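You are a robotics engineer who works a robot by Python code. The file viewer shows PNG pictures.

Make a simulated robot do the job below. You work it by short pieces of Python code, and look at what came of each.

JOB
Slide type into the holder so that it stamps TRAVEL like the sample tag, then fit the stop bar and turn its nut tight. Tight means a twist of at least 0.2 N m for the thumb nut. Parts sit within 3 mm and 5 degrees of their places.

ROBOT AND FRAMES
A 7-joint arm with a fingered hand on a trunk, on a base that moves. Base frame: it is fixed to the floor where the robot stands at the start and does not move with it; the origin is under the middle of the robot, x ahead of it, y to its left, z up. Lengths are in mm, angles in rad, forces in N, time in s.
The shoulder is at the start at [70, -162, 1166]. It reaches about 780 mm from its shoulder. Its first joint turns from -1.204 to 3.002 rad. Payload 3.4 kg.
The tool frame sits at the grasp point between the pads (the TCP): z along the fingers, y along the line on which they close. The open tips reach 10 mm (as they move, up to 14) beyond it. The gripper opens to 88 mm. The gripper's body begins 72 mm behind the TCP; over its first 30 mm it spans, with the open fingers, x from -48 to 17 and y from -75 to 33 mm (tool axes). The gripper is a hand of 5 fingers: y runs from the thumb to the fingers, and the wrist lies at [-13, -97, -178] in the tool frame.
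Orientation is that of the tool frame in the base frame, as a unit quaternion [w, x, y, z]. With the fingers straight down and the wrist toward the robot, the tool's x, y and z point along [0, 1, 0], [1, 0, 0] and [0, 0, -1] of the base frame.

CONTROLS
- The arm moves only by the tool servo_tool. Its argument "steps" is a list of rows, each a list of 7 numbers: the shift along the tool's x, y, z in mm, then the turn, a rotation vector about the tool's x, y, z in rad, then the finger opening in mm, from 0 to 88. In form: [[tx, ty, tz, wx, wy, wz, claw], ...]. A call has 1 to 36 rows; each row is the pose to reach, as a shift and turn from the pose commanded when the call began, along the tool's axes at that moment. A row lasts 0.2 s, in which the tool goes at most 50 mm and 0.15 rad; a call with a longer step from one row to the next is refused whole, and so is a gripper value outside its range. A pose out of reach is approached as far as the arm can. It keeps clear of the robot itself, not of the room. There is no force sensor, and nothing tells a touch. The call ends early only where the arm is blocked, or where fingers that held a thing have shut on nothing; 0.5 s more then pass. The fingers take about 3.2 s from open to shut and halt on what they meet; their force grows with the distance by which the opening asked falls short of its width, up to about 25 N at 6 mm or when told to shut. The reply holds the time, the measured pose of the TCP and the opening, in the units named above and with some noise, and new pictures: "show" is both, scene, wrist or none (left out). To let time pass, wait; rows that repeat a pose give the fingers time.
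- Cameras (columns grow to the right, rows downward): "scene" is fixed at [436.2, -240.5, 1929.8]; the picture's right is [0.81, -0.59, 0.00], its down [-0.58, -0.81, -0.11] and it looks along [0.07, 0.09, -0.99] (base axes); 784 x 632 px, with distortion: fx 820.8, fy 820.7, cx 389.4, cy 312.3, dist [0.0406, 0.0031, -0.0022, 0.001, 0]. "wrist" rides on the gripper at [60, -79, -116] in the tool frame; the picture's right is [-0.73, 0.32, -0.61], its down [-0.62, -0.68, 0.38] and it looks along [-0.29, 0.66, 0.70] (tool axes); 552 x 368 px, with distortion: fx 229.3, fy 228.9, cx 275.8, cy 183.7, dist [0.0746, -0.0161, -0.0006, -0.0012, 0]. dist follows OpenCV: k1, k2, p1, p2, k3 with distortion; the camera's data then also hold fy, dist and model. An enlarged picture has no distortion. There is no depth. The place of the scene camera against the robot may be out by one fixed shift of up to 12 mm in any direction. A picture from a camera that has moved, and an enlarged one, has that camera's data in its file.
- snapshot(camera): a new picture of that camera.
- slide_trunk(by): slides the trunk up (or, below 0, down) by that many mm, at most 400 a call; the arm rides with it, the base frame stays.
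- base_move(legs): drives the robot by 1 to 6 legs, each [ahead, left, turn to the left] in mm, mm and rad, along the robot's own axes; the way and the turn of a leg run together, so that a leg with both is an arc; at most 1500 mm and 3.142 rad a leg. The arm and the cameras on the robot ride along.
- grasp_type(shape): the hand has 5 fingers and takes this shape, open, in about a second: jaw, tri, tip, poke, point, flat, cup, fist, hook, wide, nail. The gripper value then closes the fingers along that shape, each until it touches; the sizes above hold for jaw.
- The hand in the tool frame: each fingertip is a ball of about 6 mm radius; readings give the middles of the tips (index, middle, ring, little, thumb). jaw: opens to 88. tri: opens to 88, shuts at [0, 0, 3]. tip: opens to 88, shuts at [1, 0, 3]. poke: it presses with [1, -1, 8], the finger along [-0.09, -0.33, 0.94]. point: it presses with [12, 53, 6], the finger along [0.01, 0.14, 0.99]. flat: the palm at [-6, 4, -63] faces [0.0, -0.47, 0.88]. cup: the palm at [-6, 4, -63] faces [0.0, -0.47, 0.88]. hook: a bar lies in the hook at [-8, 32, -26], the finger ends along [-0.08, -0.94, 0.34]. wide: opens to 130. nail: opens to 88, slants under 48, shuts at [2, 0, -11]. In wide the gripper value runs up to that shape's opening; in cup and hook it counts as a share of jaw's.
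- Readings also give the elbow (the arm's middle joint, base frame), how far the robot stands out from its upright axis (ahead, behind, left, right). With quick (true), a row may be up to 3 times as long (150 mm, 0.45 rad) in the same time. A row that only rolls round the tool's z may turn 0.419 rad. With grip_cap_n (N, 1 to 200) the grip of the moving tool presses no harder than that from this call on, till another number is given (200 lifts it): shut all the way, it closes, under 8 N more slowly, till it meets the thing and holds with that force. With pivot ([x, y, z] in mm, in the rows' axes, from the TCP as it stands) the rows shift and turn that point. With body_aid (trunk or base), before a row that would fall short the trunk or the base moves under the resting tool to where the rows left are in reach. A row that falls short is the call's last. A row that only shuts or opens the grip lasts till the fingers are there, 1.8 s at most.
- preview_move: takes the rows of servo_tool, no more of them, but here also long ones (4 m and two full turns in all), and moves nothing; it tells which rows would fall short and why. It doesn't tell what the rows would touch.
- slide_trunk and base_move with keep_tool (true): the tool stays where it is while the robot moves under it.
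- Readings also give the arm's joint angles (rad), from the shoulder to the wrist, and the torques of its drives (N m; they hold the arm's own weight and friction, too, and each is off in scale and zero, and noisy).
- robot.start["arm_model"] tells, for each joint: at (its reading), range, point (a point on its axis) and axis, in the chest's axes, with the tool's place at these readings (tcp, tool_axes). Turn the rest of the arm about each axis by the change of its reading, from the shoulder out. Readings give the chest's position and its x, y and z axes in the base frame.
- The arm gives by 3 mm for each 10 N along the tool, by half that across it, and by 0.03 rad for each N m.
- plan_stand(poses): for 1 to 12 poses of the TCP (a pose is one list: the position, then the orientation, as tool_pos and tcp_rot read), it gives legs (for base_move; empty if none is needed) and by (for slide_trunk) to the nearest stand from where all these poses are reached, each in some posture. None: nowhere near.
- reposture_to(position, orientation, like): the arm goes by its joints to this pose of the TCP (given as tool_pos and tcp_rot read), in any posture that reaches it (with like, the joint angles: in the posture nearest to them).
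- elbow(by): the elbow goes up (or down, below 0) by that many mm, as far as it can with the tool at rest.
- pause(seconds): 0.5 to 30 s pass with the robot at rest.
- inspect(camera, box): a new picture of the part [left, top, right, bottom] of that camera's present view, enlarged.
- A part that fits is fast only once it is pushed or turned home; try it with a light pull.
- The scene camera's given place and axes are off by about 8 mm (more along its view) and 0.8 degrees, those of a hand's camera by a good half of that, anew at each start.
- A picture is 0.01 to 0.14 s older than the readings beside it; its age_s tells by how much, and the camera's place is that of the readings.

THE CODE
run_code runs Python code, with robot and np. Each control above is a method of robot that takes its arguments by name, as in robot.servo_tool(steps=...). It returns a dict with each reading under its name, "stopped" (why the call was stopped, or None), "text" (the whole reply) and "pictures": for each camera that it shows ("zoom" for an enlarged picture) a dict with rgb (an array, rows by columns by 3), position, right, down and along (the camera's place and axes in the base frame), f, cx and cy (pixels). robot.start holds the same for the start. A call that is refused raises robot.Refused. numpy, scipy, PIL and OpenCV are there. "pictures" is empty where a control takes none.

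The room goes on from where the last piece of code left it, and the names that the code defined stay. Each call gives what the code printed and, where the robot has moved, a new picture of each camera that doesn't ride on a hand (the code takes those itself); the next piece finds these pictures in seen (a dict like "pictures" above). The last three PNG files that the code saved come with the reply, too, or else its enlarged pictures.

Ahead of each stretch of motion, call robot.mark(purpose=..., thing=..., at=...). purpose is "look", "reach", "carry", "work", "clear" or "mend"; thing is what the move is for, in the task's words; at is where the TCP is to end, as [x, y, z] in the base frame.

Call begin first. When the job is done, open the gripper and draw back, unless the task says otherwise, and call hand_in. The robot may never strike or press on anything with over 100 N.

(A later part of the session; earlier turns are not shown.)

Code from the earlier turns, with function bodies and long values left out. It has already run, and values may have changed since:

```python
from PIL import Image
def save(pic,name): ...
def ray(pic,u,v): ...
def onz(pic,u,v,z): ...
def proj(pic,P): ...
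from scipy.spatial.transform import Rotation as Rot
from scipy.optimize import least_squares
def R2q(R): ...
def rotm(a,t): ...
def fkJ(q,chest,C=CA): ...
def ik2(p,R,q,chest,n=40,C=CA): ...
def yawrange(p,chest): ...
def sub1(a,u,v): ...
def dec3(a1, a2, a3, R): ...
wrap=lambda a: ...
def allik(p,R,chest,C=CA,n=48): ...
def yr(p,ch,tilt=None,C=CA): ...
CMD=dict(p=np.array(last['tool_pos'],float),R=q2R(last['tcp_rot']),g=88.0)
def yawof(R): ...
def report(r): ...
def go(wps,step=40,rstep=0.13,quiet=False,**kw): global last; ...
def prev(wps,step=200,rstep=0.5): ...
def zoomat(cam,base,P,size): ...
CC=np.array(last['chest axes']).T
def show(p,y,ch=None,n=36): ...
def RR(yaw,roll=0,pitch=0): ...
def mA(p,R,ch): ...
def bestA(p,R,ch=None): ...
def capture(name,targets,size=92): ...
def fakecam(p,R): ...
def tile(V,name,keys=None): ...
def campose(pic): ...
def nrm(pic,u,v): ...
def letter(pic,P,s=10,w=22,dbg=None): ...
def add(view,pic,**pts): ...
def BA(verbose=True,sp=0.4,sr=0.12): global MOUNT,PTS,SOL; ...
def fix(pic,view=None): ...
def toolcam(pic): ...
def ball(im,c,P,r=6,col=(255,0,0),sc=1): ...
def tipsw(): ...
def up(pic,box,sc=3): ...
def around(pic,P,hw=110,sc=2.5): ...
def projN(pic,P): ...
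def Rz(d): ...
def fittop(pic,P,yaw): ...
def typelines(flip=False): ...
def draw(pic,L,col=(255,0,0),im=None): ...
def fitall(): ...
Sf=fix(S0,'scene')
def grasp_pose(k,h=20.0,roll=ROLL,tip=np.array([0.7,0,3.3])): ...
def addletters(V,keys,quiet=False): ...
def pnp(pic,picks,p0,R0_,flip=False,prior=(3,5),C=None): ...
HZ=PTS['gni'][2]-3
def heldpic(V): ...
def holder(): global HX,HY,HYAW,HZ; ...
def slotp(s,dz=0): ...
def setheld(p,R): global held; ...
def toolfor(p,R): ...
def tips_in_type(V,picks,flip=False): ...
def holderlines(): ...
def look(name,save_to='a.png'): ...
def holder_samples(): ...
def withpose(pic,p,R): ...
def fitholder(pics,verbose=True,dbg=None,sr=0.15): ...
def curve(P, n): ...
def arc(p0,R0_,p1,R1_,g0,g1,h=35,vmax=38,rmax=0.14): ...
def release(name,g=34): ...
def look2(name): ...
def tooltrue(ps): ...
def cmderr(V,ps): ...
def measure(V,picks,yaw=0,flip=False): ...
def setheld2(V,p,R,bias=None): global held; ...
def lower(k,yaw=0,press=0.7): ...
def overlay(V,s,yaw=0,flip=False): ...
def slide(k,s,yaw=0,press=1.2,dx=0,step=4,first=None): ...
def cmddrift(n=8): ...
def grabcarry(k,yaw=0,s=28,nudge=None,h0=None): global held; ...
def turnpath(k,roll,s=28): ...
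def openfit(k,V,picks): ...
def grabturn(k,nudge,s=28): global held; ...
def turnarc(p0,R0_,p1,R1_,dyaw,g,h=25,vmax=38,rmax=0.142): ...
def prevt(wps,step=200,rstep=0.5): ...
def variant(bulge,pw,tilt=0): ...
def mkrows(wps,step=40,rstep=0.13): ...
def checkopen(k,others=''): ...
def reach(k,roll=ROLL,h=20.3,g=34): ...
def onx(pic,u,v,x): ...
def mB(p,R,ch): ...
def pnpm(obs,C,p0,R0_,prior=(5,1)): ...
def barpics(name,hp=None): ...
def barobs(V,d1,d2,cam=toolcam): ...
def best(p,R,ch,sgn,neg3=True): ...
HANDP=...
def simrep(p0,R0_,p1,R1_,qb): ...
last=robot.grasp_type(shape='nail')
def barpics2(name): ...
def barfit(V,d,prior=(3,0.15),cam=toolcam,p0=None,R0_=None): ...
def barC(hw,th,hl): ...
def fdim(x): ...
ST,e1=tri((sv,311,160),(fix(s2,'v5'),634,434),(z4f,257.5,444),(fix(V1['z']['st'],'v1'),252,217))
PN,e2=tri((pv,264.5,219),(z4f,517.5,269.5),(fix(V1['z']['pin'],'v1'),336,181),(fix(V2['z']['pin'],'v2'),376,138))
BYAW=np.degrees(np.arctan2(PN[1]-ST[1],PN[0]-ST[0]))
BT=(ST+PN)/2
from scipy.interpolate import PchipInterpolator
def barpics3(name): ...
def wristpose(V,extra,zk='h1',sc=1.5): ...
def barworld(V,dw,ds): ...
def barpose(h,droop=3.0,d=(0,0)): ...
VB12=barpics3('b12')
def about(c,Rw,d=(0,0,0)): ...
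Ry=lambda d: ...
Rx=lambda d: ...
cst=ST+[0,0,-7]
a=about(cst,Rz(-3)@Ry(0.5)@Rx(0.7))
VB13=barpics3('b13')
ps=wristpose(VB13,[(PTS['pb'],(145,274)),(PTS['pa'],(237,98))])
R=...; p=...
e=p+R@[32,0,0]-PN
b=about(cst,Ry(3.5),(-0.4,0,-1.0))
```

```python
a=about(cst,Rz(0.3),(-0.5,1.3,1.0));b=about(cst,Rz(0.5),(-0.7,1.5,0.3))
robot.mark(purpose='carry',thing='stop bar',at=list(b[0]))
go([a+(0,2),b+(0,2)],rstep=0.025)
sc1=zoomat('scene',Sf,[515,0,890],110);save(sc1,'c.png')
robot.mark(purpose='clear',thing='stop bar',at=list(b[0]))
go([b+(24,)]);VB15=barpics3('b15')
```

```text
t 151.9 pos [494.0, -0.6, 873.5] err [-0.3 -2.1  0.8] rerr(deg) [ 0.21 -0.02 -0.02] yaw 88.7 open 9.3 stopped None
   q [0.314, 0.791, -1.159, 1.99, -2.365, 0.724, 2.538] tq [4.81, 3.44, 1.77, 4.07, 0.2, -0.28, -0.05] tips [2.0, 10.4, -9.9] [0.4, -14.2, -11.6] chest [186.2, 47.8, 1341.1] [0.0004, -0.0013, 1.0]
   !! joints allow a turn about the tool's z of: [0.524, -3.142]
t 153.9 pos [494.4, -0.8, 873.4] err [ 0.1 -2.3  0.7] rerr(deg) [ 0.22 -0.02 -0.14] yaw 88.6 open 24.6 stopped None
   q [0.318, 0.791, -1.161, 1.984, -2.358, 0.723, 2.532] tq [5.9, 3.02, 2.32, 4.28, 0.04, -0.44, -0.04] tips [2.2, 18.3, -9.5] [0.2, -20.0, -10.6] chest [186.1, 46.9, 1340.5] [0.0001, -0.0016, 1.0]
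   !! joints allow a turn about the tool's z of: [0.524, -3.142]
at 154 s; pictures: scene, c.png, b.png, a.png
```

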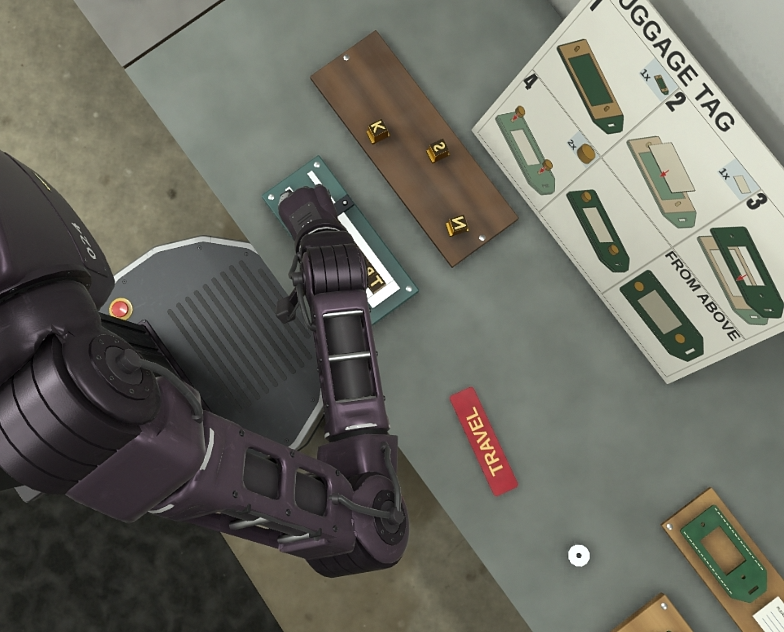

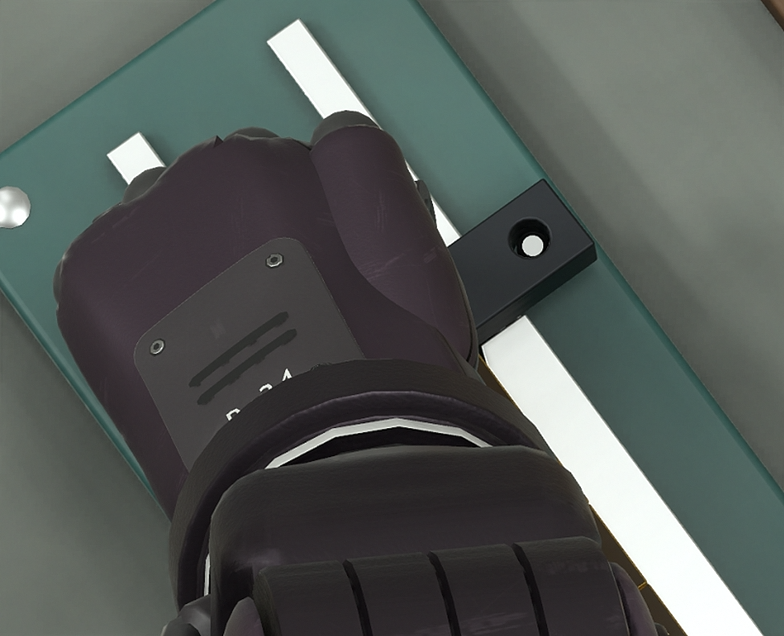

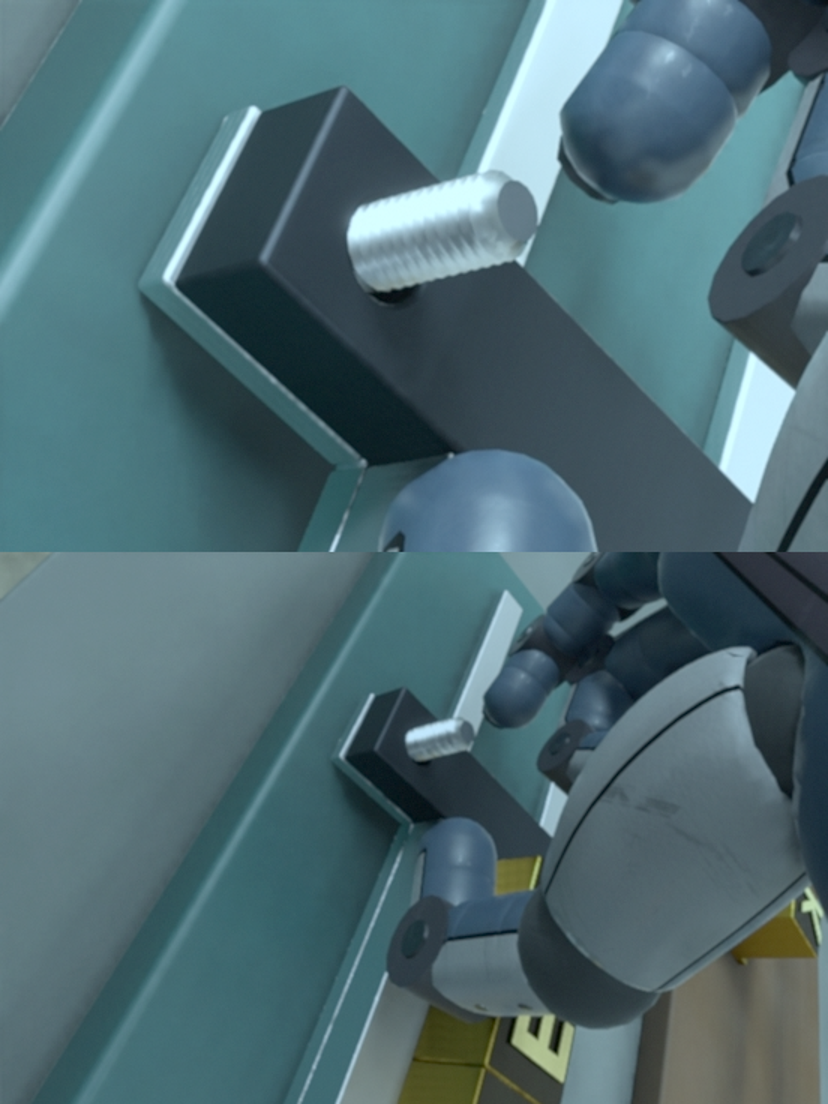

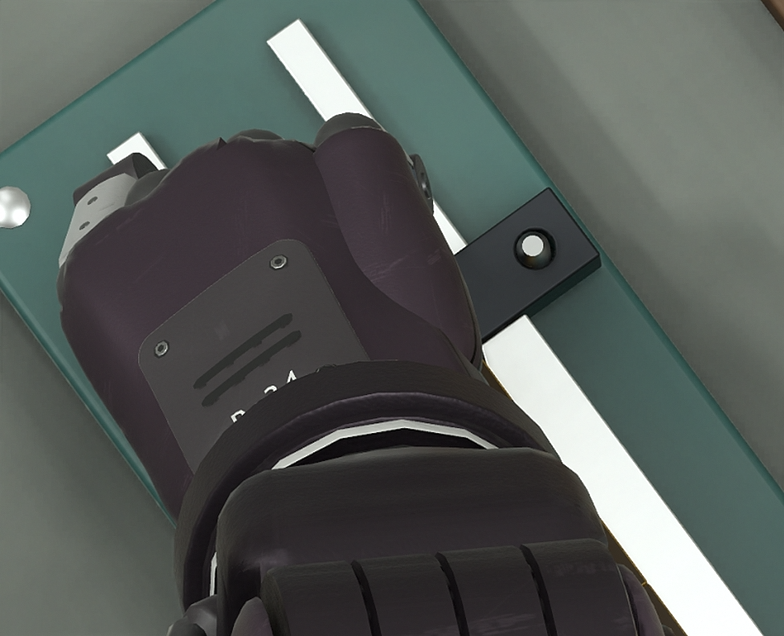

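```python
ps=wristpose(VB15,[(PTS['pb'],(163,280)),(PTS['pa'],(251,106)),(ST,(517,210))]);VB15['ps']=ps;cmderr(VB15,ps)
held=(CMD['R'].T@(np.r_[BT[:2],HZ+2.3]-CMD['p']),CMD['R'].T@Rz(BYAW))
p,R=barworld(VB15,dict(nl=(345,85),nr=(262,262),nrb=(173,284),nlb=(260,110)),dict(hf=(535,248),fl=(549,187),fr=(601,256),frb=(600,267)));print('pad top',HZ+2.3)
SNut=fix(zoomat('scene',Sf,[513,-539,864],60),'scene');save(SNut,'a.png')
ZT=851.8;NUT=onz(SNut,417,298,ZT+9);a,b=onz(SNut,280,256,ZT+9),onz(SNut,554,264,ZT+9);NA=np.degrees(np.arctan2(*(b-a)[[1,0]]));print(NUT,NA,np.linalg.norm(a-b))
CH=np.array(last['chest position'])+[6,0,0]
for y in (NA+30,NA):
    print(y,best(NUT+[0,0,-13],RR(y),CH,-1),best(NUT+[0,0,-13],RR(y),CH,1),best(NUT+[0,0,40],RR(y),CH,-1))
    print(prevt([(CMD['p']+[0,0,35],None,36),(NUT+[0,0,30],RR(y),36),(NUT+[0,0,-13],RR(y),36),(NUT+[0,0,30],RR(y),36),([480,-1.4,900],RR(110),36),([480,-1.4,880],RR(0),36)],step=70,rstep=0.3))
```

```text
cam corr [ 0.91 -1.69  0.44] [ 0.06 -0.02  0.02] n 129 med res mm 0.10
check px [[4.0, -10.8], [2.6, -7.2], [1.2, -11.2]]
shift [-0.179  1.151 -0.044] [ 0.9 -0.8 -0.   1.6 -0.7 -1.1]
b15 true-cmd [ 1.37 -2.07  1.46] [0.42 0.05 0.01]
pose [512.39  -1.49 869.07] rpy [ 0.59  1.13 -0.01] res [ 1.   0.3 -0.1 -0.2 -0.6 -0.8 -0.1  1.   0.7  1.   0.1  1.  -1.6 -1.3  0.3 -0.7]
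near hole bottom - stud top [  0.399  -0.087 -21.006] far hole bottom - pin top [  0.587   0.505 -14.163]
index [-20.603  19.281  13.64 ] thumb [-19.738 -19.054  14.988] thumb world [492.948 -20.695 884.242]
pad top 869.4463451541127
[ 513.051 -537.143  860.8  ] -38.369974010015596 26.280880122510894
-8.369974010015596 (0.49, array([ 0.69,  1.2 , -1.98,  0.75, -2.37, -0.45, -1.99])) (0.72, array([ 0.61,  1.21, -1.83,  0.75,  0.63,  0.43,  1.21])) (0.3, array([ 0.92,  1.4 , -2.05,  1.05, -2.57, -0.32, -1.91]))
(26, 'would fall short: row 24, 25, 26 (row 24: joint 5 at its end (1 is at the shoulder); short by 2.0 mm and 0.14 rad; another posture of the arm reaches ')
-38.369974010015596 (1.04, array([ 0.34,  1.28, -1.32,  1.07,  0.18, -0.17,  1.86])) (0.27, array([ 0.89,  1.25, -2.15,  1.07,  2.59,  0.21, -0.24])) (1.13, array([-0.02,  1.42, -0.83,  1.3 ,  0.53, -0.28,  1.46]))
(27, 'would fall short: row 25, 26, 27 (row 25: joint 5 at its end (1 is at the shoulder); short by 1.0 mm and 0.14 rad; another posture of the arm reaches ')
at 154 s; pictures: scene, a.png
```

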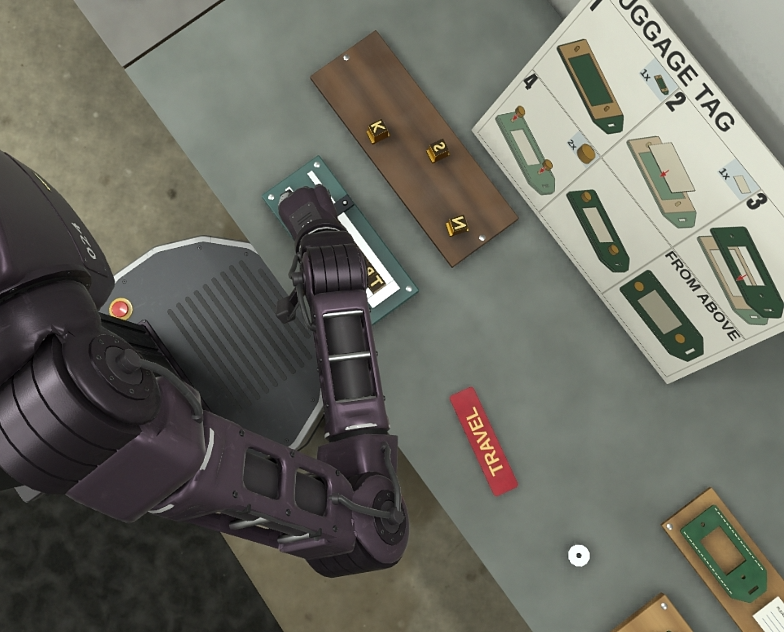

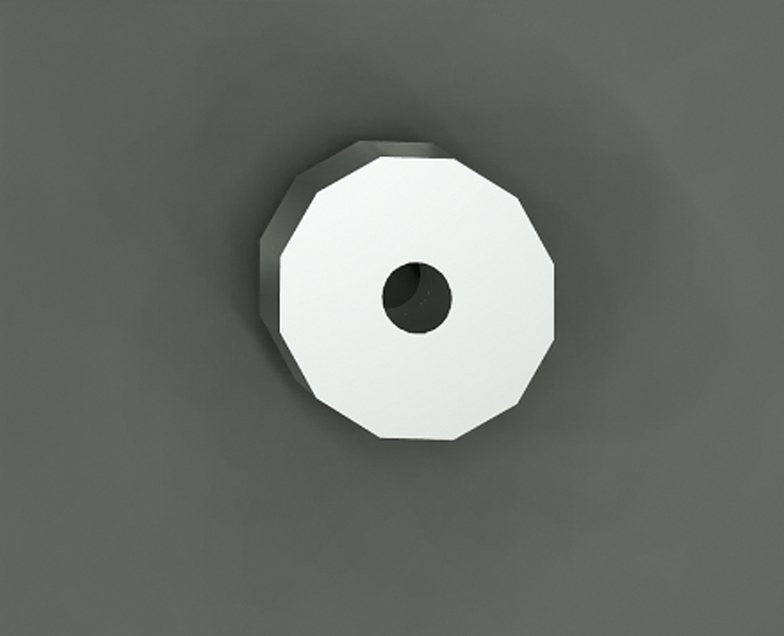

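```python
pl=CMD['p']+[-4,0,45];pn=NUT+[0,0,45];Rn=RR(NA)
for m,q,e in allik(pn,Rn,CH,C=CC,n=48):
    if m>0.5:print(round(m,2),q.round(2),e.round())
qb=ik2(pn,Rn,np.array([0.45,1.45,-1.35,1.3,0.0,-0.25,2.0]),CH,n=6,C=CC)[0];print(qb)
simrep(pl,CMD['R'],pn,Rn,qb)
```

```text
1.1 [ 0.29  1.46 -1.2   1.32  0.42 -0.26  1.64] [ 276. -419. 1285.]
0.98 [-0.17  1.42 -0.65  1.32  0.59 -0.3   1.37] [ 261. -417. 1273.]
0.79 [-0.36  1.35 -0.35  1.32  0.69 -0.35  1.15] [ 247. -414. 1258.]
0.74 [-0.41  0.99  0.24  1.32  0.78 -0.65  0.49] [ 210. -376. 1178.]
0.72 [-0.43  1.28 -0.17  1.32  0.76 -0.41  0.98] [ 236. -409. 1243.]
0.72 [-0.44  1.06  0.16  1.32  0.8  -0.59  0.59] [ 213. -386. 1194.]
0.7 [-0.37  0.92  0.32  1.32  0.76 -0.71  0.39] [ 210. -365. 1161.]
0.7 [-0.45  1.13  0.07  1.32  0.8  -0.53  0.7 ] [ 219. -395. 1211.]
0.7 [-0.46  1.21 -0.04  1.32  0.79 -0.47  0.83] [ 226. -403. 1227.]
0.64 [-0.33  0.85  0.4   1.32  0.73 -0.77  0.3 ] [ 212. -353. 1146.]
0.59 [-0.29  0.78  0.47  1.32  0.7  -0.83  0.21] [ 216. -341. 1131.]
0.57 [ 0.97  1.46 -1.99  1.32  0.19 -0.23  1.98] [ 292. -419. 1297.]
0.53 [-0.24  0.72  0.55  1.32  0.66 -0.88  0.12] [ 222. -329. 1117.]
0.52 [-0.45  1.13  0.07  1.32 -2.34  0.53 -2.44] [ 219. -395. 1211.]
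0.51 [-0.46  1.21 -0.04  1.32 -2.35  0.47 -2.31] [ 226. -403. 1227.]
[ 0.541  1.468 -1.498  1.316  0.341 -0.245  1.761]
[490.   1. 918.] [ 0.2   0.   -0.98] minz 909.0 card 240.0 [ 339. -324. 1129.]
[473. -13. 905.] [ 0.03  0.07 -1.  ] minz 892.0 card 242.0 [ 337. -338. 1143.]
[468. -32. 898.] [-0.09  0.15 -0.98] minz 883.0 card 233.0 [ 335. -351. 1158.]
[476. -56. 894.] [-0.17  0.23 -0.96] minz 878.0 card 217.0 [ 331. -363. 1174.]
[495. -90. 890.] [-0.18  0.3  -0.94] minz 874.0 card 196.0 [ 327. -374. 1190.]
[ 520. -136.  885.] [-0.15  0.34 -0.93] minz 870.0 card 170.0 [ 322. -384. 1206.]
[ 544. -198.  879.] [-0.09  0.34 -0.94] minz 867.0 card 138.0 [ 315. -394. 1222.]
[ 560. -274.  876.] [-0.02  0.29 -0.96] minz 866.0 card 117.0 [ 308. -402. 1239.]
[ 562. -361.  878.] [ 0.02  0.21 -0.98] minz 870.0 card 114.0 [ 300. -409. 1256.]
[ 547. -451.  887.] [ 0.03  0.1  -0.99] minz 879.0 card 135.0 [ 291. -414. 1273.]
[ 513. -537.  906.] [ 0. -0. -1.] minz 898.0 card 180.0 [ 281. -419. 1290.]
at 154 s; pictures: none, as the robot has not moved
```

```python
pm=np.array([470,-200,945.]);Rm=RR(72,5);pn=NUT+[0,0,55]
wl=[(CMD['p']+[-1,-1,8],None,24,8.1),(CMD['p']+[-3,-4,28],None,27,21),(np.array([484,-40,925.]),RR(85,10),37,45),(pm,Rm,37,42)]
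print(prevt(wl))
qb=ik2(pn,Rn,np.array([0.45,1.45,-1.35,1.3,0.0,-0.25,2.0]),CH,n=6,C=CC)[0]
def simrep(p0,R0_,p1,R1_,qb):
    qa=np.array(last['joint angles'])
    for i in range(12):qa=ik2(np.array(p0,float),R0_,qa,CH,n=4,C=CC)[0]
    print(qa)
    for s in np.linspace(0,1,11):
        p,R,_,P=fkJ(qa+(qb-qa)*s,CH,CC);H=p+HANDP@R.T
        print(p.round(),R[:,2].round(2),'minz',H[:,2].min().round())
simrep(pm,Rm,pn,Rn,qb)
```

```text
(9, 'every row is in reach')
[ 0.352  1.409 -1.099  1.988 -1.326  0.601  2.052]
[ 470. -200.  945.] [-0.08  0.03 -1.  ] minz 937.0
[ 485. -208.  944.] [-0.09  0.1  -0.99] minz 933.0
[ 502. -223.  942.] [-0.08  0.16 -0.98] minz 929.0
[ 520. -246.  938.] [-0.06  0.2  -0.98] minz 925.0
[ 536. -275.  934.] [-0.02  0.21 -0.98] minz 921.0
[ 549. -312.  929.] [ 0.01  0.2  -0.98] minz 917.0
[ 556. -353.  924.] [ 0.04  0.18 -0.98] minz 913.0
[ 557. -399.  920.] [ 0.05  0.14 -0.99] minz 909.0
[ 550. -446.  917.] [ 0.05  0.09 -0.99] minz 907.0
[ 535. -493.  915.] [ 0.03  0.04 -1.  ] minz 907.0
[ 513. -537.  916.] [ 0. -0. -1.] minz 908.0
at 154 s; pictures: scene
```

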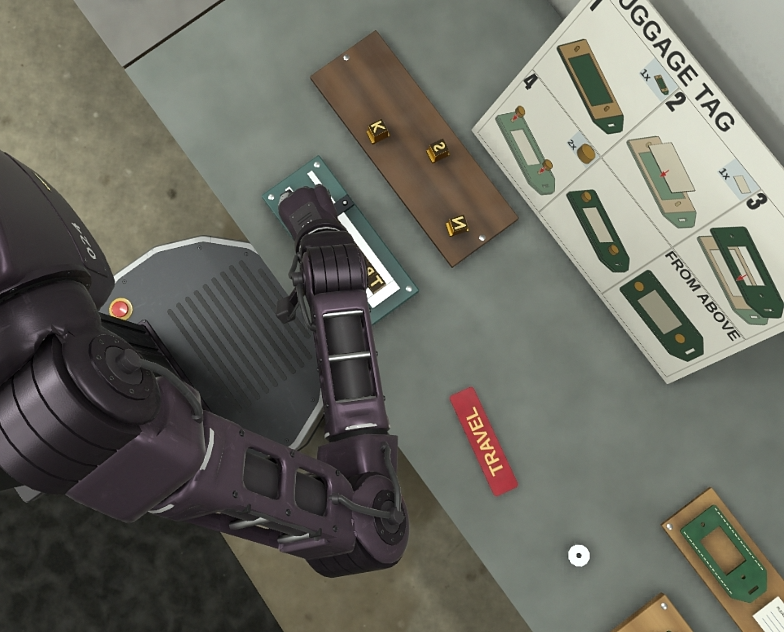

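```python
robot.mark(purpose='reach',thing='thumb nut',at=list(pn))
go(wl)
simrep(pm,Rm,pn,Rn,qb)
pn=NUT+[0,0,45]
last=robot.reposture_to(position=[float(x) for x in pn],orientation=R2q(Rn),like=[float(x) for x in qb]);CMD.update(p=pn.copy(),R=Rn);report(last)
dr=cmddrift(4);CMD['p']=CMD['p']+dr
go([(NUT+[0,0,14],Rn,37,16),(NUT+[0,0,8],Rn,37,6.1)])
VN=capture('n1',dict(nut=NUT));save(up(VN['z']['nut'],(0,0,552,368),2),'a.png');save(zoomat('scene',Sf,[513,-50,885],150),'c.png')
```

```text
t 156.6 pos [470.7, -202.5, 949.2] err [ 0.7 -2.5  4.2] rerr(deg) [ 0.12 -0.15  0.14] yaw 72.1 open 36.3 stopped None
   q [0.25, 1.429, -0.988, 2.011, -1.325, 0.602, 2.044] tq [4.62, 8.05, 3.07, 1.72, 0.1, 0.02, -0.03] tips [1.4, 23.6, -10.0] [1.2, -25.3, -11.0] chest [186.8, 47.3, 1340.9] [0.0002, -0.0021, 1.0]
   !! joints allow a turn about the tool's z of: [0.175, -3.316]
[ 0.257  1.4   -0.991  1.988 -1.343  0.621  2.061]
[ 470. -200.  945.] [-0.08  0.03 -1.  ] minz 937.0
[ 484. -207.  944.] [-0.09  0.11 -0.99] minz 933.0
[ 501. -221.  942.] [-0.08  0.17 -0.98] minz 929.0
[ 519. -243.  939.] [-0.06  0.21 -0.98] minz 926.0
[ 536. -272.  935.] [-0.02  0.22 -0.97] minz 921.0
[ 549. -309.  930.] [ 0.01  0.21 -0.98] minz 917.0
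[ 557. -351.  924.] [ 0.04  0.19 -0.98] minz 913.0
[ 558. -397.  920.] [ 0.06  0.14 -0.99] minz 909.0
[ 551. -445.  917.] [ 0.05  0.09 -0.99] minz 907.0
[ 536. -492.  915.] [ 0.04  0.04 -1.  ] minz 906.0
[ 513. -537.  916.] [ 0. -0. -1.] minz 908.0
t 158.9 pos [512.4, -537.3, 905.6] err [-0.7 -0.2 -0.2] rerr(deg) [ 0.31 -0.11  0.07] yaw -38.3 open 36.8 stopped None
   q [0.607, 1.485, -1.58, 1.339, 0.244, -0.239, 1.874] tq [3.85, 9.46, 2.56, -1.52, -0.02, -0.13, -0.06] tips [1.4, 23.6, -10.0] [1.2, -25.3, -11.0] chest [186.1, 45.6, 1338.8] [0.0, -0.0027, 1.0]
cmd drift [-0.26  0.4   0.24] [0.16 0.13 0.28]
t 160.0 pos [511.7, -536.4, 868.1] err [-1.4  0.7 -0.7] rerr(deg) [ 0.31 -0.11  0.17] yaw -38.2 open 36.8 stopped None
   q [0.464, 1.375, -1.478, 1.196, 0.054, -0.199, 2.054] tq [3.72, 10.34, 2.48, -2.14, -0.11, -0.08, -0.01] tips [1.4, 23.6, -10.0] [1.2, -25.3, -11.0] chest [186.1, 45.5, 1338.8] [0.0, -0.0027, 1.0]
   !! joints allow a turn about the tool's z of: [1.92, -0.873]
at 160 s; pictures: scene, a.png, c.png
```

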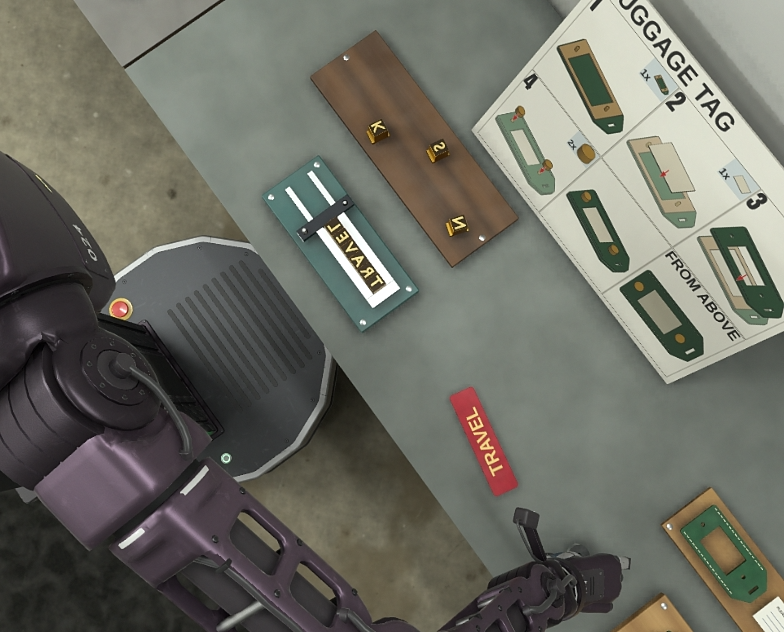

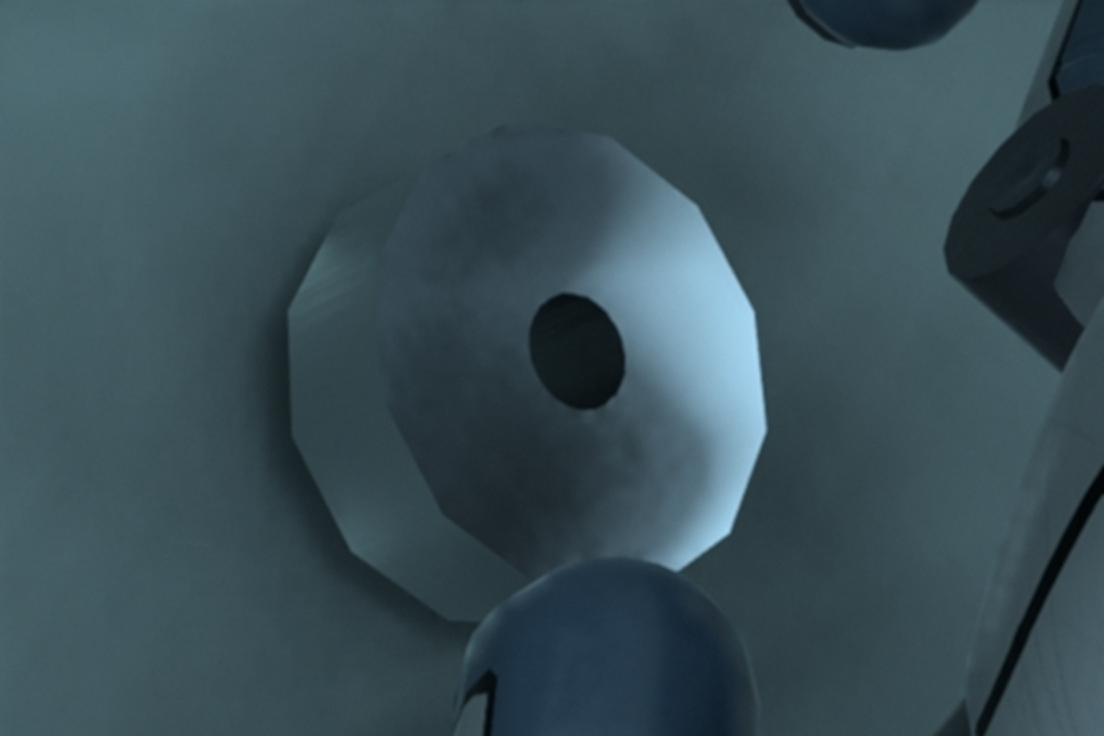

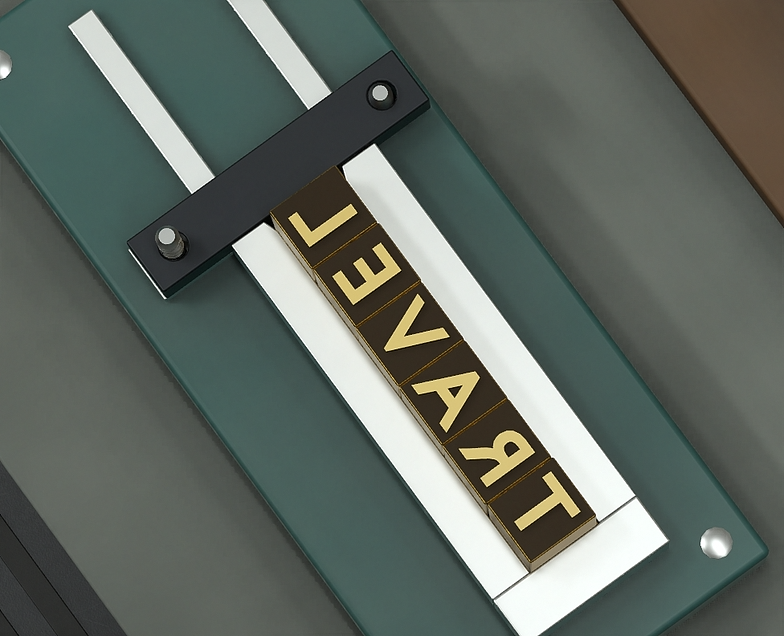

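```python
NR=13.15/np.cos(np.radians(15));NTH=9.0
def nutV(z): a=np.radians(15+30*np.arange(12));return np.c_[NR*np.cos(a),NR*np.sin(a),np.full(12,z)]
def nutlines(th):
    T,B=nutV(th),nutV(0);a=np.linspace(0,2*np.pi,17);Hh=np.c_[3.35*np.cos(a),3.35*np.sin(a),np.full(17,th)]
    return np.array([[T[i],T[i-1]] for i in range(12)]+[[B[i],B[i-1]] for i in range(12)]+[[Hh[i],Hh[i+1]] for i in range(16)])
def nutfit(pic,top,bot,hole,p0,R0_,prior=(5,0.2,8),th=None):
    # start from the hole's ray
    if hole is not None:
        o,d=ray(pic,*hole);c=p0+R0_@[0,0,NTH];p0=o+d*((c-o)@d)-R0_@[0,0,NTH]
    def f(x):
        R=R0_@Rot.from_rotvec(np.radians(x[3:6])).as_matrix();p=p0+x[:3];t=NTH+x[6];r=[]
        for pts,z in((top,t),(bot,0)):
            uv=projN(pic,nutV(z)@R.T+p)
            for q in pts:e=uv-q;r+=list(e[np.argmin((e**2).sum(1))]/2)
        if hole is not None:r+=list((proj(pic,p+R@[0,0,t])-hole)/2)
        return np.r_[r,x[:3]/prior[0],x[3:5]/prior[1],x[5]/prior[2],x[6]/(th or 0.01)]
    s=min([least_squares(f,np.r_[0,0,0,0,0,y,0.]) for y in(-10,0,10)],key=lambda s:s.cost);x=s.x;R=R0_@Rot.from_rotvec(np.radians(x[3:6])).as_matrix();p=p0+x[:3]
    print('nut base',p.round(2),'rot',x[3:6].round(2),'th',round(NTH+x[6],2),'rms',round(2*np.sqrt(np.mean(s.fun[:-7]**2)),2));return p,R
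pic=up(toolcam(VN['z']['nut']),(0,0,552,368),2)
p,R=nutfit(pic,[(610,135),(698,204),(755,310),(767,430),(730,533),(443,512)],[(287,316),(292,436),(351,552),(448,620)],(577,351),np.array([0,0,17.]),VN['R'].T@Rz(NA),th=1)
print('index',R.T@(VN['tips'][0]-p),'thumb',R.T@(VN['tips'][4]-p),VN['p']+VN['R']@p)
```

```text
nut base [ 1.05  1.06 14.  ] rot [-0.13  0.02  0.19] th 9.39 rms 1.32
index [22.574  0.159 23.971] thumb [-26.324  -0.029  25.043] [ 513.21  -536.156  854.101]
at 160 s; pictures: none, as the robot has not moved
```

```python
NTH=9.4
Rg=CMD['R']@Rot.from_euler('x',-1.2,degrees=True).as_matrix();pg=CMD['p']+CMD['R']@[-0.4,2.4,0]+[0,0,-20.5]
robot.mark(purpose='reach',thing='thumb nut',at=list(pg))
go([(pg+[0,0,12],Rg,37,9),(pg+[0,0,6],Rg,37,6.6),(pg,Rg,37,3.1)])
go([(pg,Rg,0)],grip_cap_n=7)
def nutpics(name,gam=0.7):
    V=capture(name,{});tc=toolcam(V['base'])
    V['z']['h1']=zoomat('wrist',tc,np.array([1,-1,-8.]),92);V['z']['wide']=zoomat('wrist',tc,np.array([0,-8,10.]),260)
    V['pic']=up(V['z']['h1'],(0,0,552,368),2);Image.fromarray(np.clip(255*(V['pic']['rgb']/255.)**gam,0,255).astype(np.uint8)).save('a.png');return V
VN2=nutpics('n2')
```

```text
t 161.1 pos [514.9, -538.6, 845.1] err [ 0.2  0.3 -3.2] rerr(deg) [ 0.07 -0.02  0.07] yaw -38.3 open 36.8 stopped None
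   q [0.356, 1.29, -1.354, 1.084, -0.077, -0.18, 2.142] tq [3.93, 10.98, 2.32, -1.89, -0.11, -0.31, -0.08] tips [1.4, 23.6, -10.0] [1.2, -25.3, -11.0] chest [186.1, 45.6, 1338.8] [0.0, -0.0027, 1.0]
   !! joints allow a turn about the tool's z of: [1.745, -0.698]
t 162.4 pos [514.8, -538.7, 845.0] err [ 0.1  0.2 -3.3] rerr(deg) [0.02 0.08 0.17] yaw -38.2 open 21.4 stopped None
   q [0.356, 1.29, -1.354, 1.084, -0.079, -0.182, 2.142] tq [4.04, 11.16, 2.31, -1.25, -0.07, -0.29, 0.01] tips [0.9, 16.4, -11.0] [2.0, -19.5, -11.7] chest [186.1, 45.5, 1338.8] [0.0, -0.0028, 1.0]
   !! joints allow a turn about the tool's z of: [1.745, -0.698]
at 162 s; pictures: scene, a.png
```

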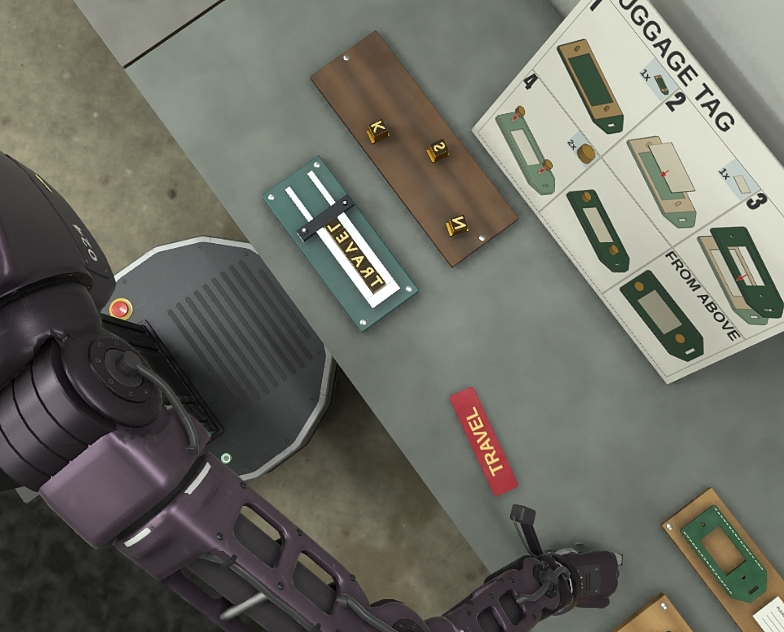

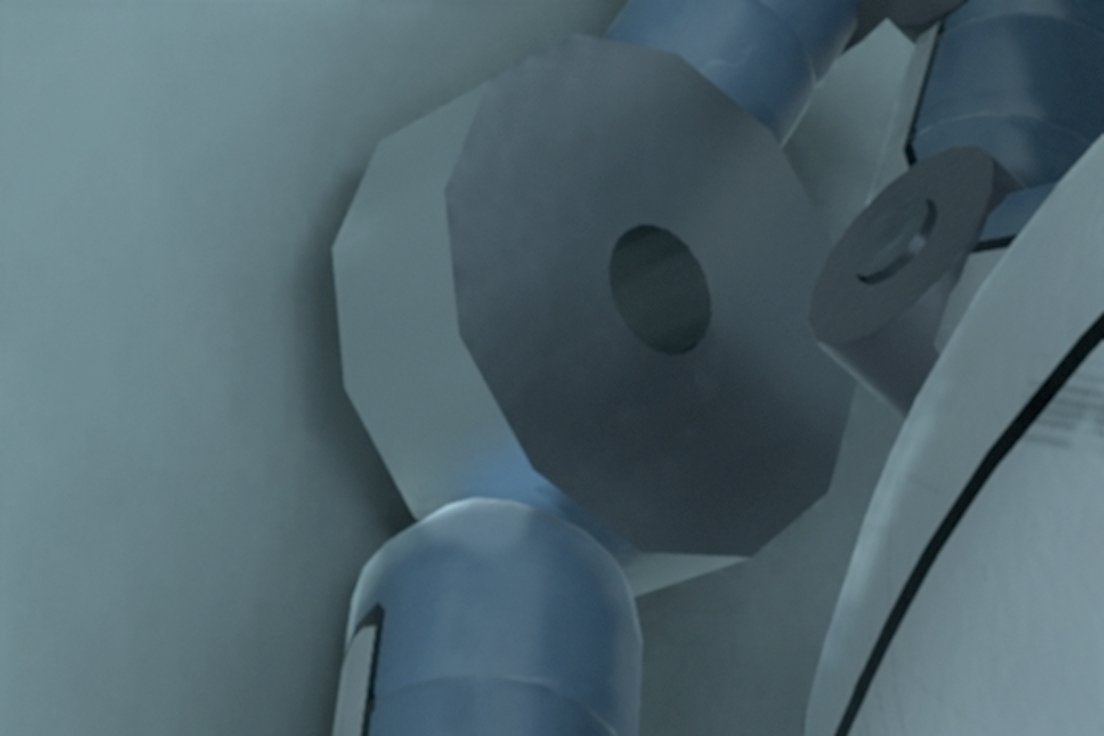

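```python
p,R=nutfit(toolcam(VN2['pic']),[(573,33),(680,54),(444,190),(458,333),(534,468),(752,556),(826,495)],[(379,139),(331,249),(343,386)],(660,289),np.array([1,-1.5,-6.]),VN2['R'].T@Rz(NA),prior=(5,2,8),th=0.5)
print('index',R.T@(VN2['tips'][0]-p),'thumb',R.T@(VN2['tips'][4]-p),VN2['p']+VN2['R']@p)
held=(p,R)
def nutpose(h,yaw,d=(0,0)): return toolfor(ST+[d[0],d[1],h],Rz(yaw))
def carrynut(Y):
    t1,R1_=nutpose(6,Y,(-1,0));p0=CMD['p']+[0,0,16];dy=Y-NA;R_0=CMD['R'];rv=Rot.from_matrix(R_0.T@Rz(-dy)@R1_).as_rotvec()
    n=int(np.ceil(np.radians(dy)/0.14))
    PP=PchipInterpolator([0,0.1,0.3,0.55,0.8,1],[p0,[508,-505,885],[495,-340,905],[484,-130,912],[480,-25,910],t1+[0,0,6]])
    return [(p0,None,0,8.1)]+[(PP((i+1)/n),Rz(dy*(i+1)/n)@R_0@Rot.from_rotvec(rv*(i+1)/n).as_matrix(),0,50) for i in range(n)]+[(t1,R1_,0,3.1)]
for Y in (110,200):
    wc=carrynut(Y);print(len(mkrows(wc,rstep=0.149)[0]),prevt([w[:3] for w in wc[1::2]]+[nutpose(-2,y)+(0,) for y in np.linspace(Y,5,10)]))
```

```text
nut base [ 3.13 -0.77 -9.58] rot [0.54 0.07 1.01] th 9.19 rms 1.39
index [17.104 -2.467  1.797] thumb [-18.783  -0.839   1.736] [ 515.987 -535.64   854.564]
23 (20, 'every row is in reach')
34 (26, 'would fall short: row 25, 26 (row 25: joint 5, 7 at its end (1 is at the shoulder); short by 1.0 mm and 0.244 rad; another posture of the arm reaches ')
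at 162 s; pictures: scene
```

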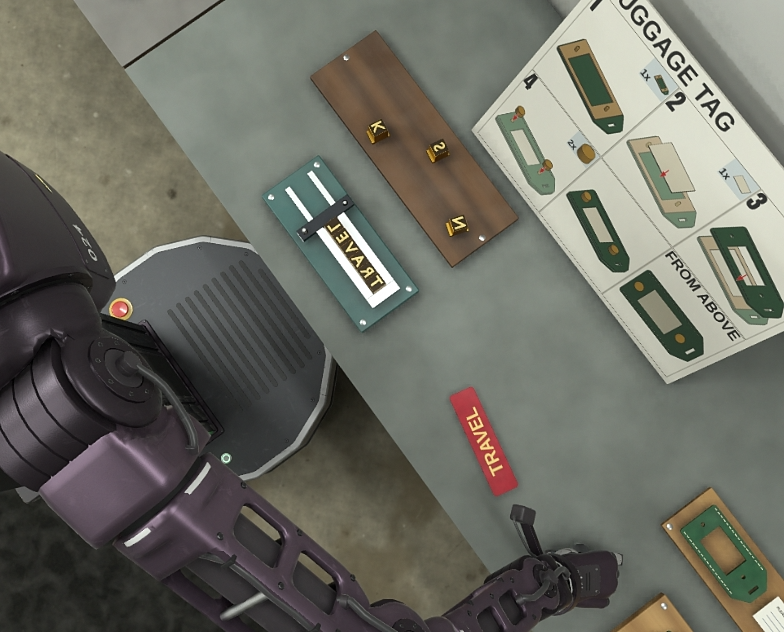

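```python
pg=CMD['p']+CMD['R']@[1.4,0.6,0]+[0,0,2.6]
robot.mark(purpose='mend',thing='thumb nut',at=list(pg))
go([(CMD['p'],None,33)]);go([(pg,None,33),(pg,None,0)],grip_cap_n=9)
VN2=nutpics('n3')
```

```text
t 163.7 pos [514.5, -538.4, 845.2] err [-0.2  0.5 -3.1] rerr(deg) [0.02 0.08 0.17] yaw -38.2 open 33.4 stopped None
   q [0.354, 1.292, -1.354, 1.087, -0.079, -0.183, 2.142] tq [4.34, 10.91, 2.22, -1.72, -0.05, -0.22, -0.07] tips [1.1, 22.9, -10.3] [2.0, -22.6, -12.3] chest [186.0, 45.6, 1338.8] [-0.0001, -0.0027, 1.0]
   !! joints allow a turn about the tool's z of: [1.745, -0.698]
t 165.4 pos [515.8, -538.8, 848.3] err [-0.2 -0.6 -2.6] rerr(deg) [0.02 0.08 0.17] yaw -38.2 open 21.1 stopped None
   q [0.367, 1.302, -1.367, 1.107, -0.063, -0.194, 2.131] tq [4.54, 11.46, 2.11, -1.69, -0.04, -0.13, -0.03] tips [2.6, 15.7, -10.0] [2.0, -17.6, -10.7] chest [186.0, 45.6, 1338.8] [-0.0001, -0.0026, 1.0]
   !! joints allow a turn about the tool's z of: [1.745, -0.698]
at 165 s; pictures: scene, a.png
```

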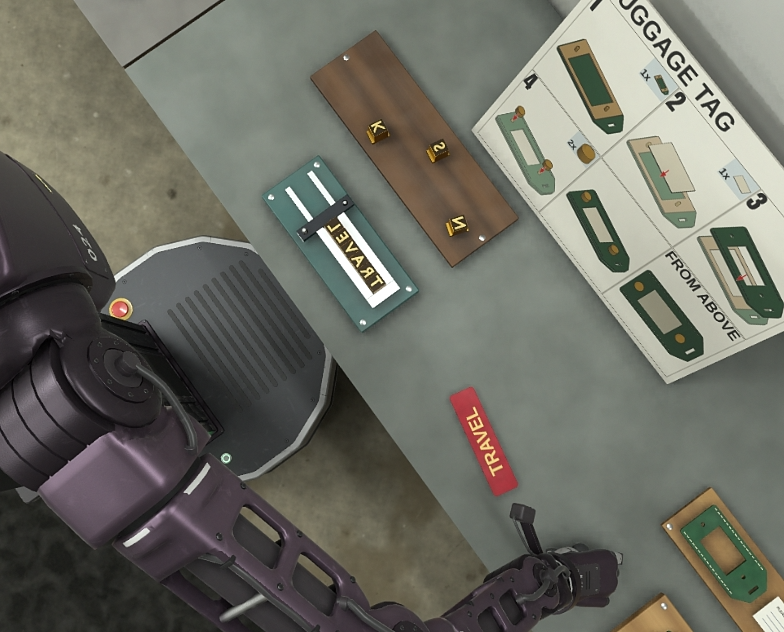

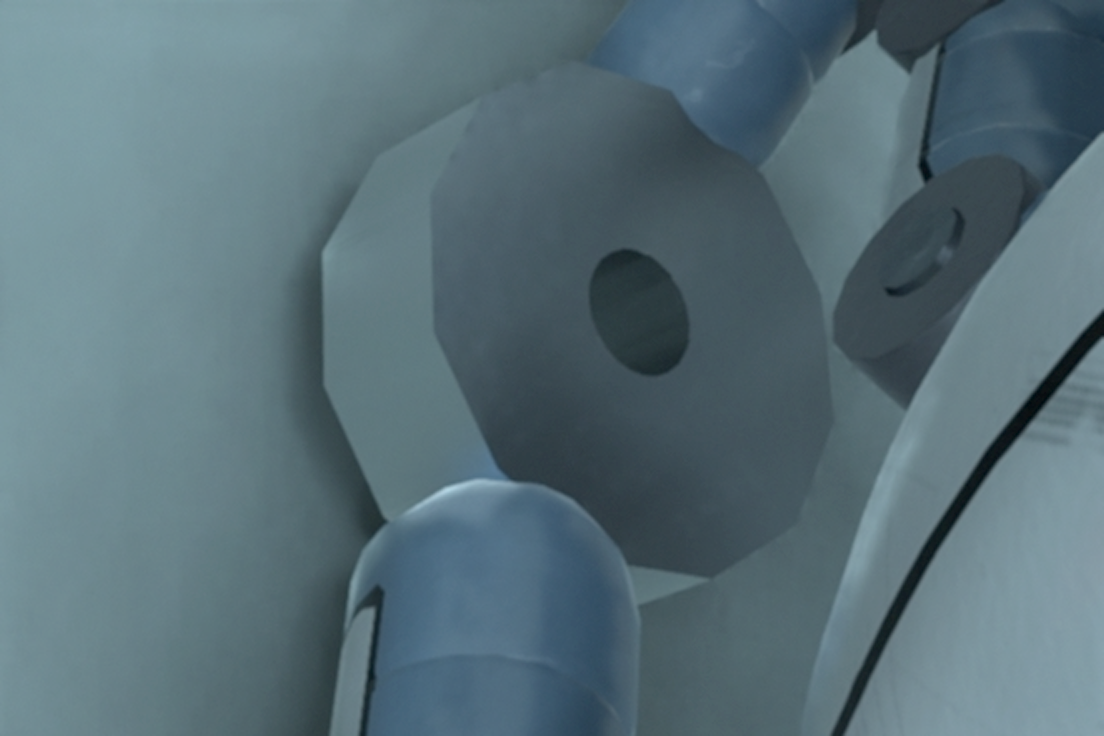

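```python
NTH=9.2;HUB=4.5
p,R=nutfit(toolcam(VN2['pic']),[(569,60),(671,90),(431,201),(434,333),(712,578),(797,526),(833,420),(820,292)],[(376,156),(322,252),(324,386),(384,517)],(639,312),np.array([1,-1.5,-6.]),VN2['R'].T@Rz(NA),prior=(5,2,8),th=0.3)
print('index',R.T@(VN2['tips'][0]-p),'thumb',R.T@(VN2['tips'][4]-p),VN2['p']+VN2['R']@p)
dr=cmddrift(4)
held=(p,CMD['R'].T@Rz(NA))
def nutpose(h,yaw,d=(0,0)): return toolfor(ST+[d[0],d[1],h+HUB],Rz(yaw))
for Y in (130,150,170,185):
    wc=carrynut(Y);print(Y,len(mkrows(wc,rstep=0.149)[0]),prevt([w[:3] for w in wc[1::2]]+[nutpose(-2,y)+(0,) for y in np.linspace(Y,15,10)]))
```

```text
nut base [ 1.78 -0.11 -6.28] rot [ 0.17  0.16 -3.67] th 9.1 rms 1.39
index [15.633  1.888  4.07 ] thumb [-17.559  -0.942   4.027] [ 516.717 -537.254  854.575]
cmd drift [ 0.56 -0.54  0.27] [0.03 0.04 0.28]
130 25 (21, 'every row is in reach')
150 28 (23, 'every row is in reach')
170 30 (24, "would fall short: row 23, 24 (row 23: the arm would meet the robot's body; short by 0.0 mm and 0.087 rad; another posture of the arm reaches the last ")
185 32 (25, "would fall short: row 24, 25 (row 24: the arm would meet the robot's body; short by 0.0 mm and 0.07 rad; another posture of the arm reaches the last p")
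at 165 s; pictures: scene
```

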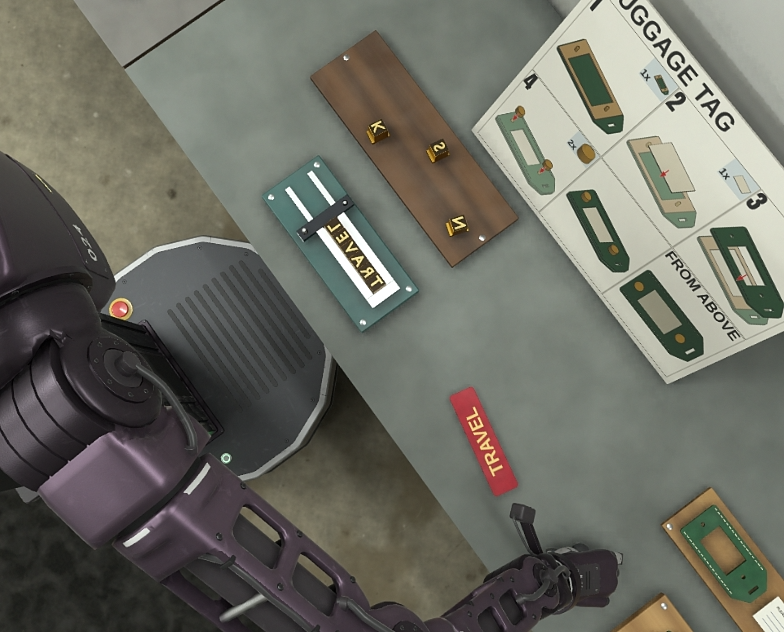

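```python
CMD['p']=CMD['p']+dr
wc=carrynut(135)
robot.mark(purpose='carry',thing='thumb nut',at=list(wc[-1][0]))
go(wc,rstep=0.149)
def nutpics(name,gam=0.7):
    V=capture(name,{});tc=toolcam(V['base'])
    V['z']['h1']=zoomat('wrist',tc,np.array([1,-2,-2.]),92);V['z']['wide']=zoomat('wrist',tc,np.array([0,-8,15.]),280)
    V['pic']=up(V['z']['h1'],(0,0,552,368),2);Image.fromarray(np.clip(255*(V['pic']['rgb']/255.)**gam,0,255).astype(np.uint8)).save('a.png');return V
VN3=nutpics('n4');save(up(VN3['z']['wide'],(0,0,552,368),2),'b.png');VN3['sc']=fix(zoomat('scene',Sf,[490,0,890],80),'scene');save(VN3['sc'],'c.png')
```

```text
t 171.0 pos [481.3, 0.6, 894.8] err [ 1.2  0.6 -0.1] rerr(deg) [ 0.02 -0.24 -0.08] yaw 134.9 open 20.8 stopped None
   q [1.185, 0.592, -2.054, 1.758, 1.868, -0.749, -1.501] tq [10.4, 1.16, 3.6, 1.84, 0.27, 0.03, -0.04] tips [2.6, 15.7, -10.0] [1.1, -17.9, -10.6] chest [186.6, 46.7, 1339.1] [0.0007, -0.0014, 1.0]
   !! joints allow a turn about the tool's z of: [0.524, -2.793]
at 171 s; pictures: scene, a.png, b.png, c.png
```

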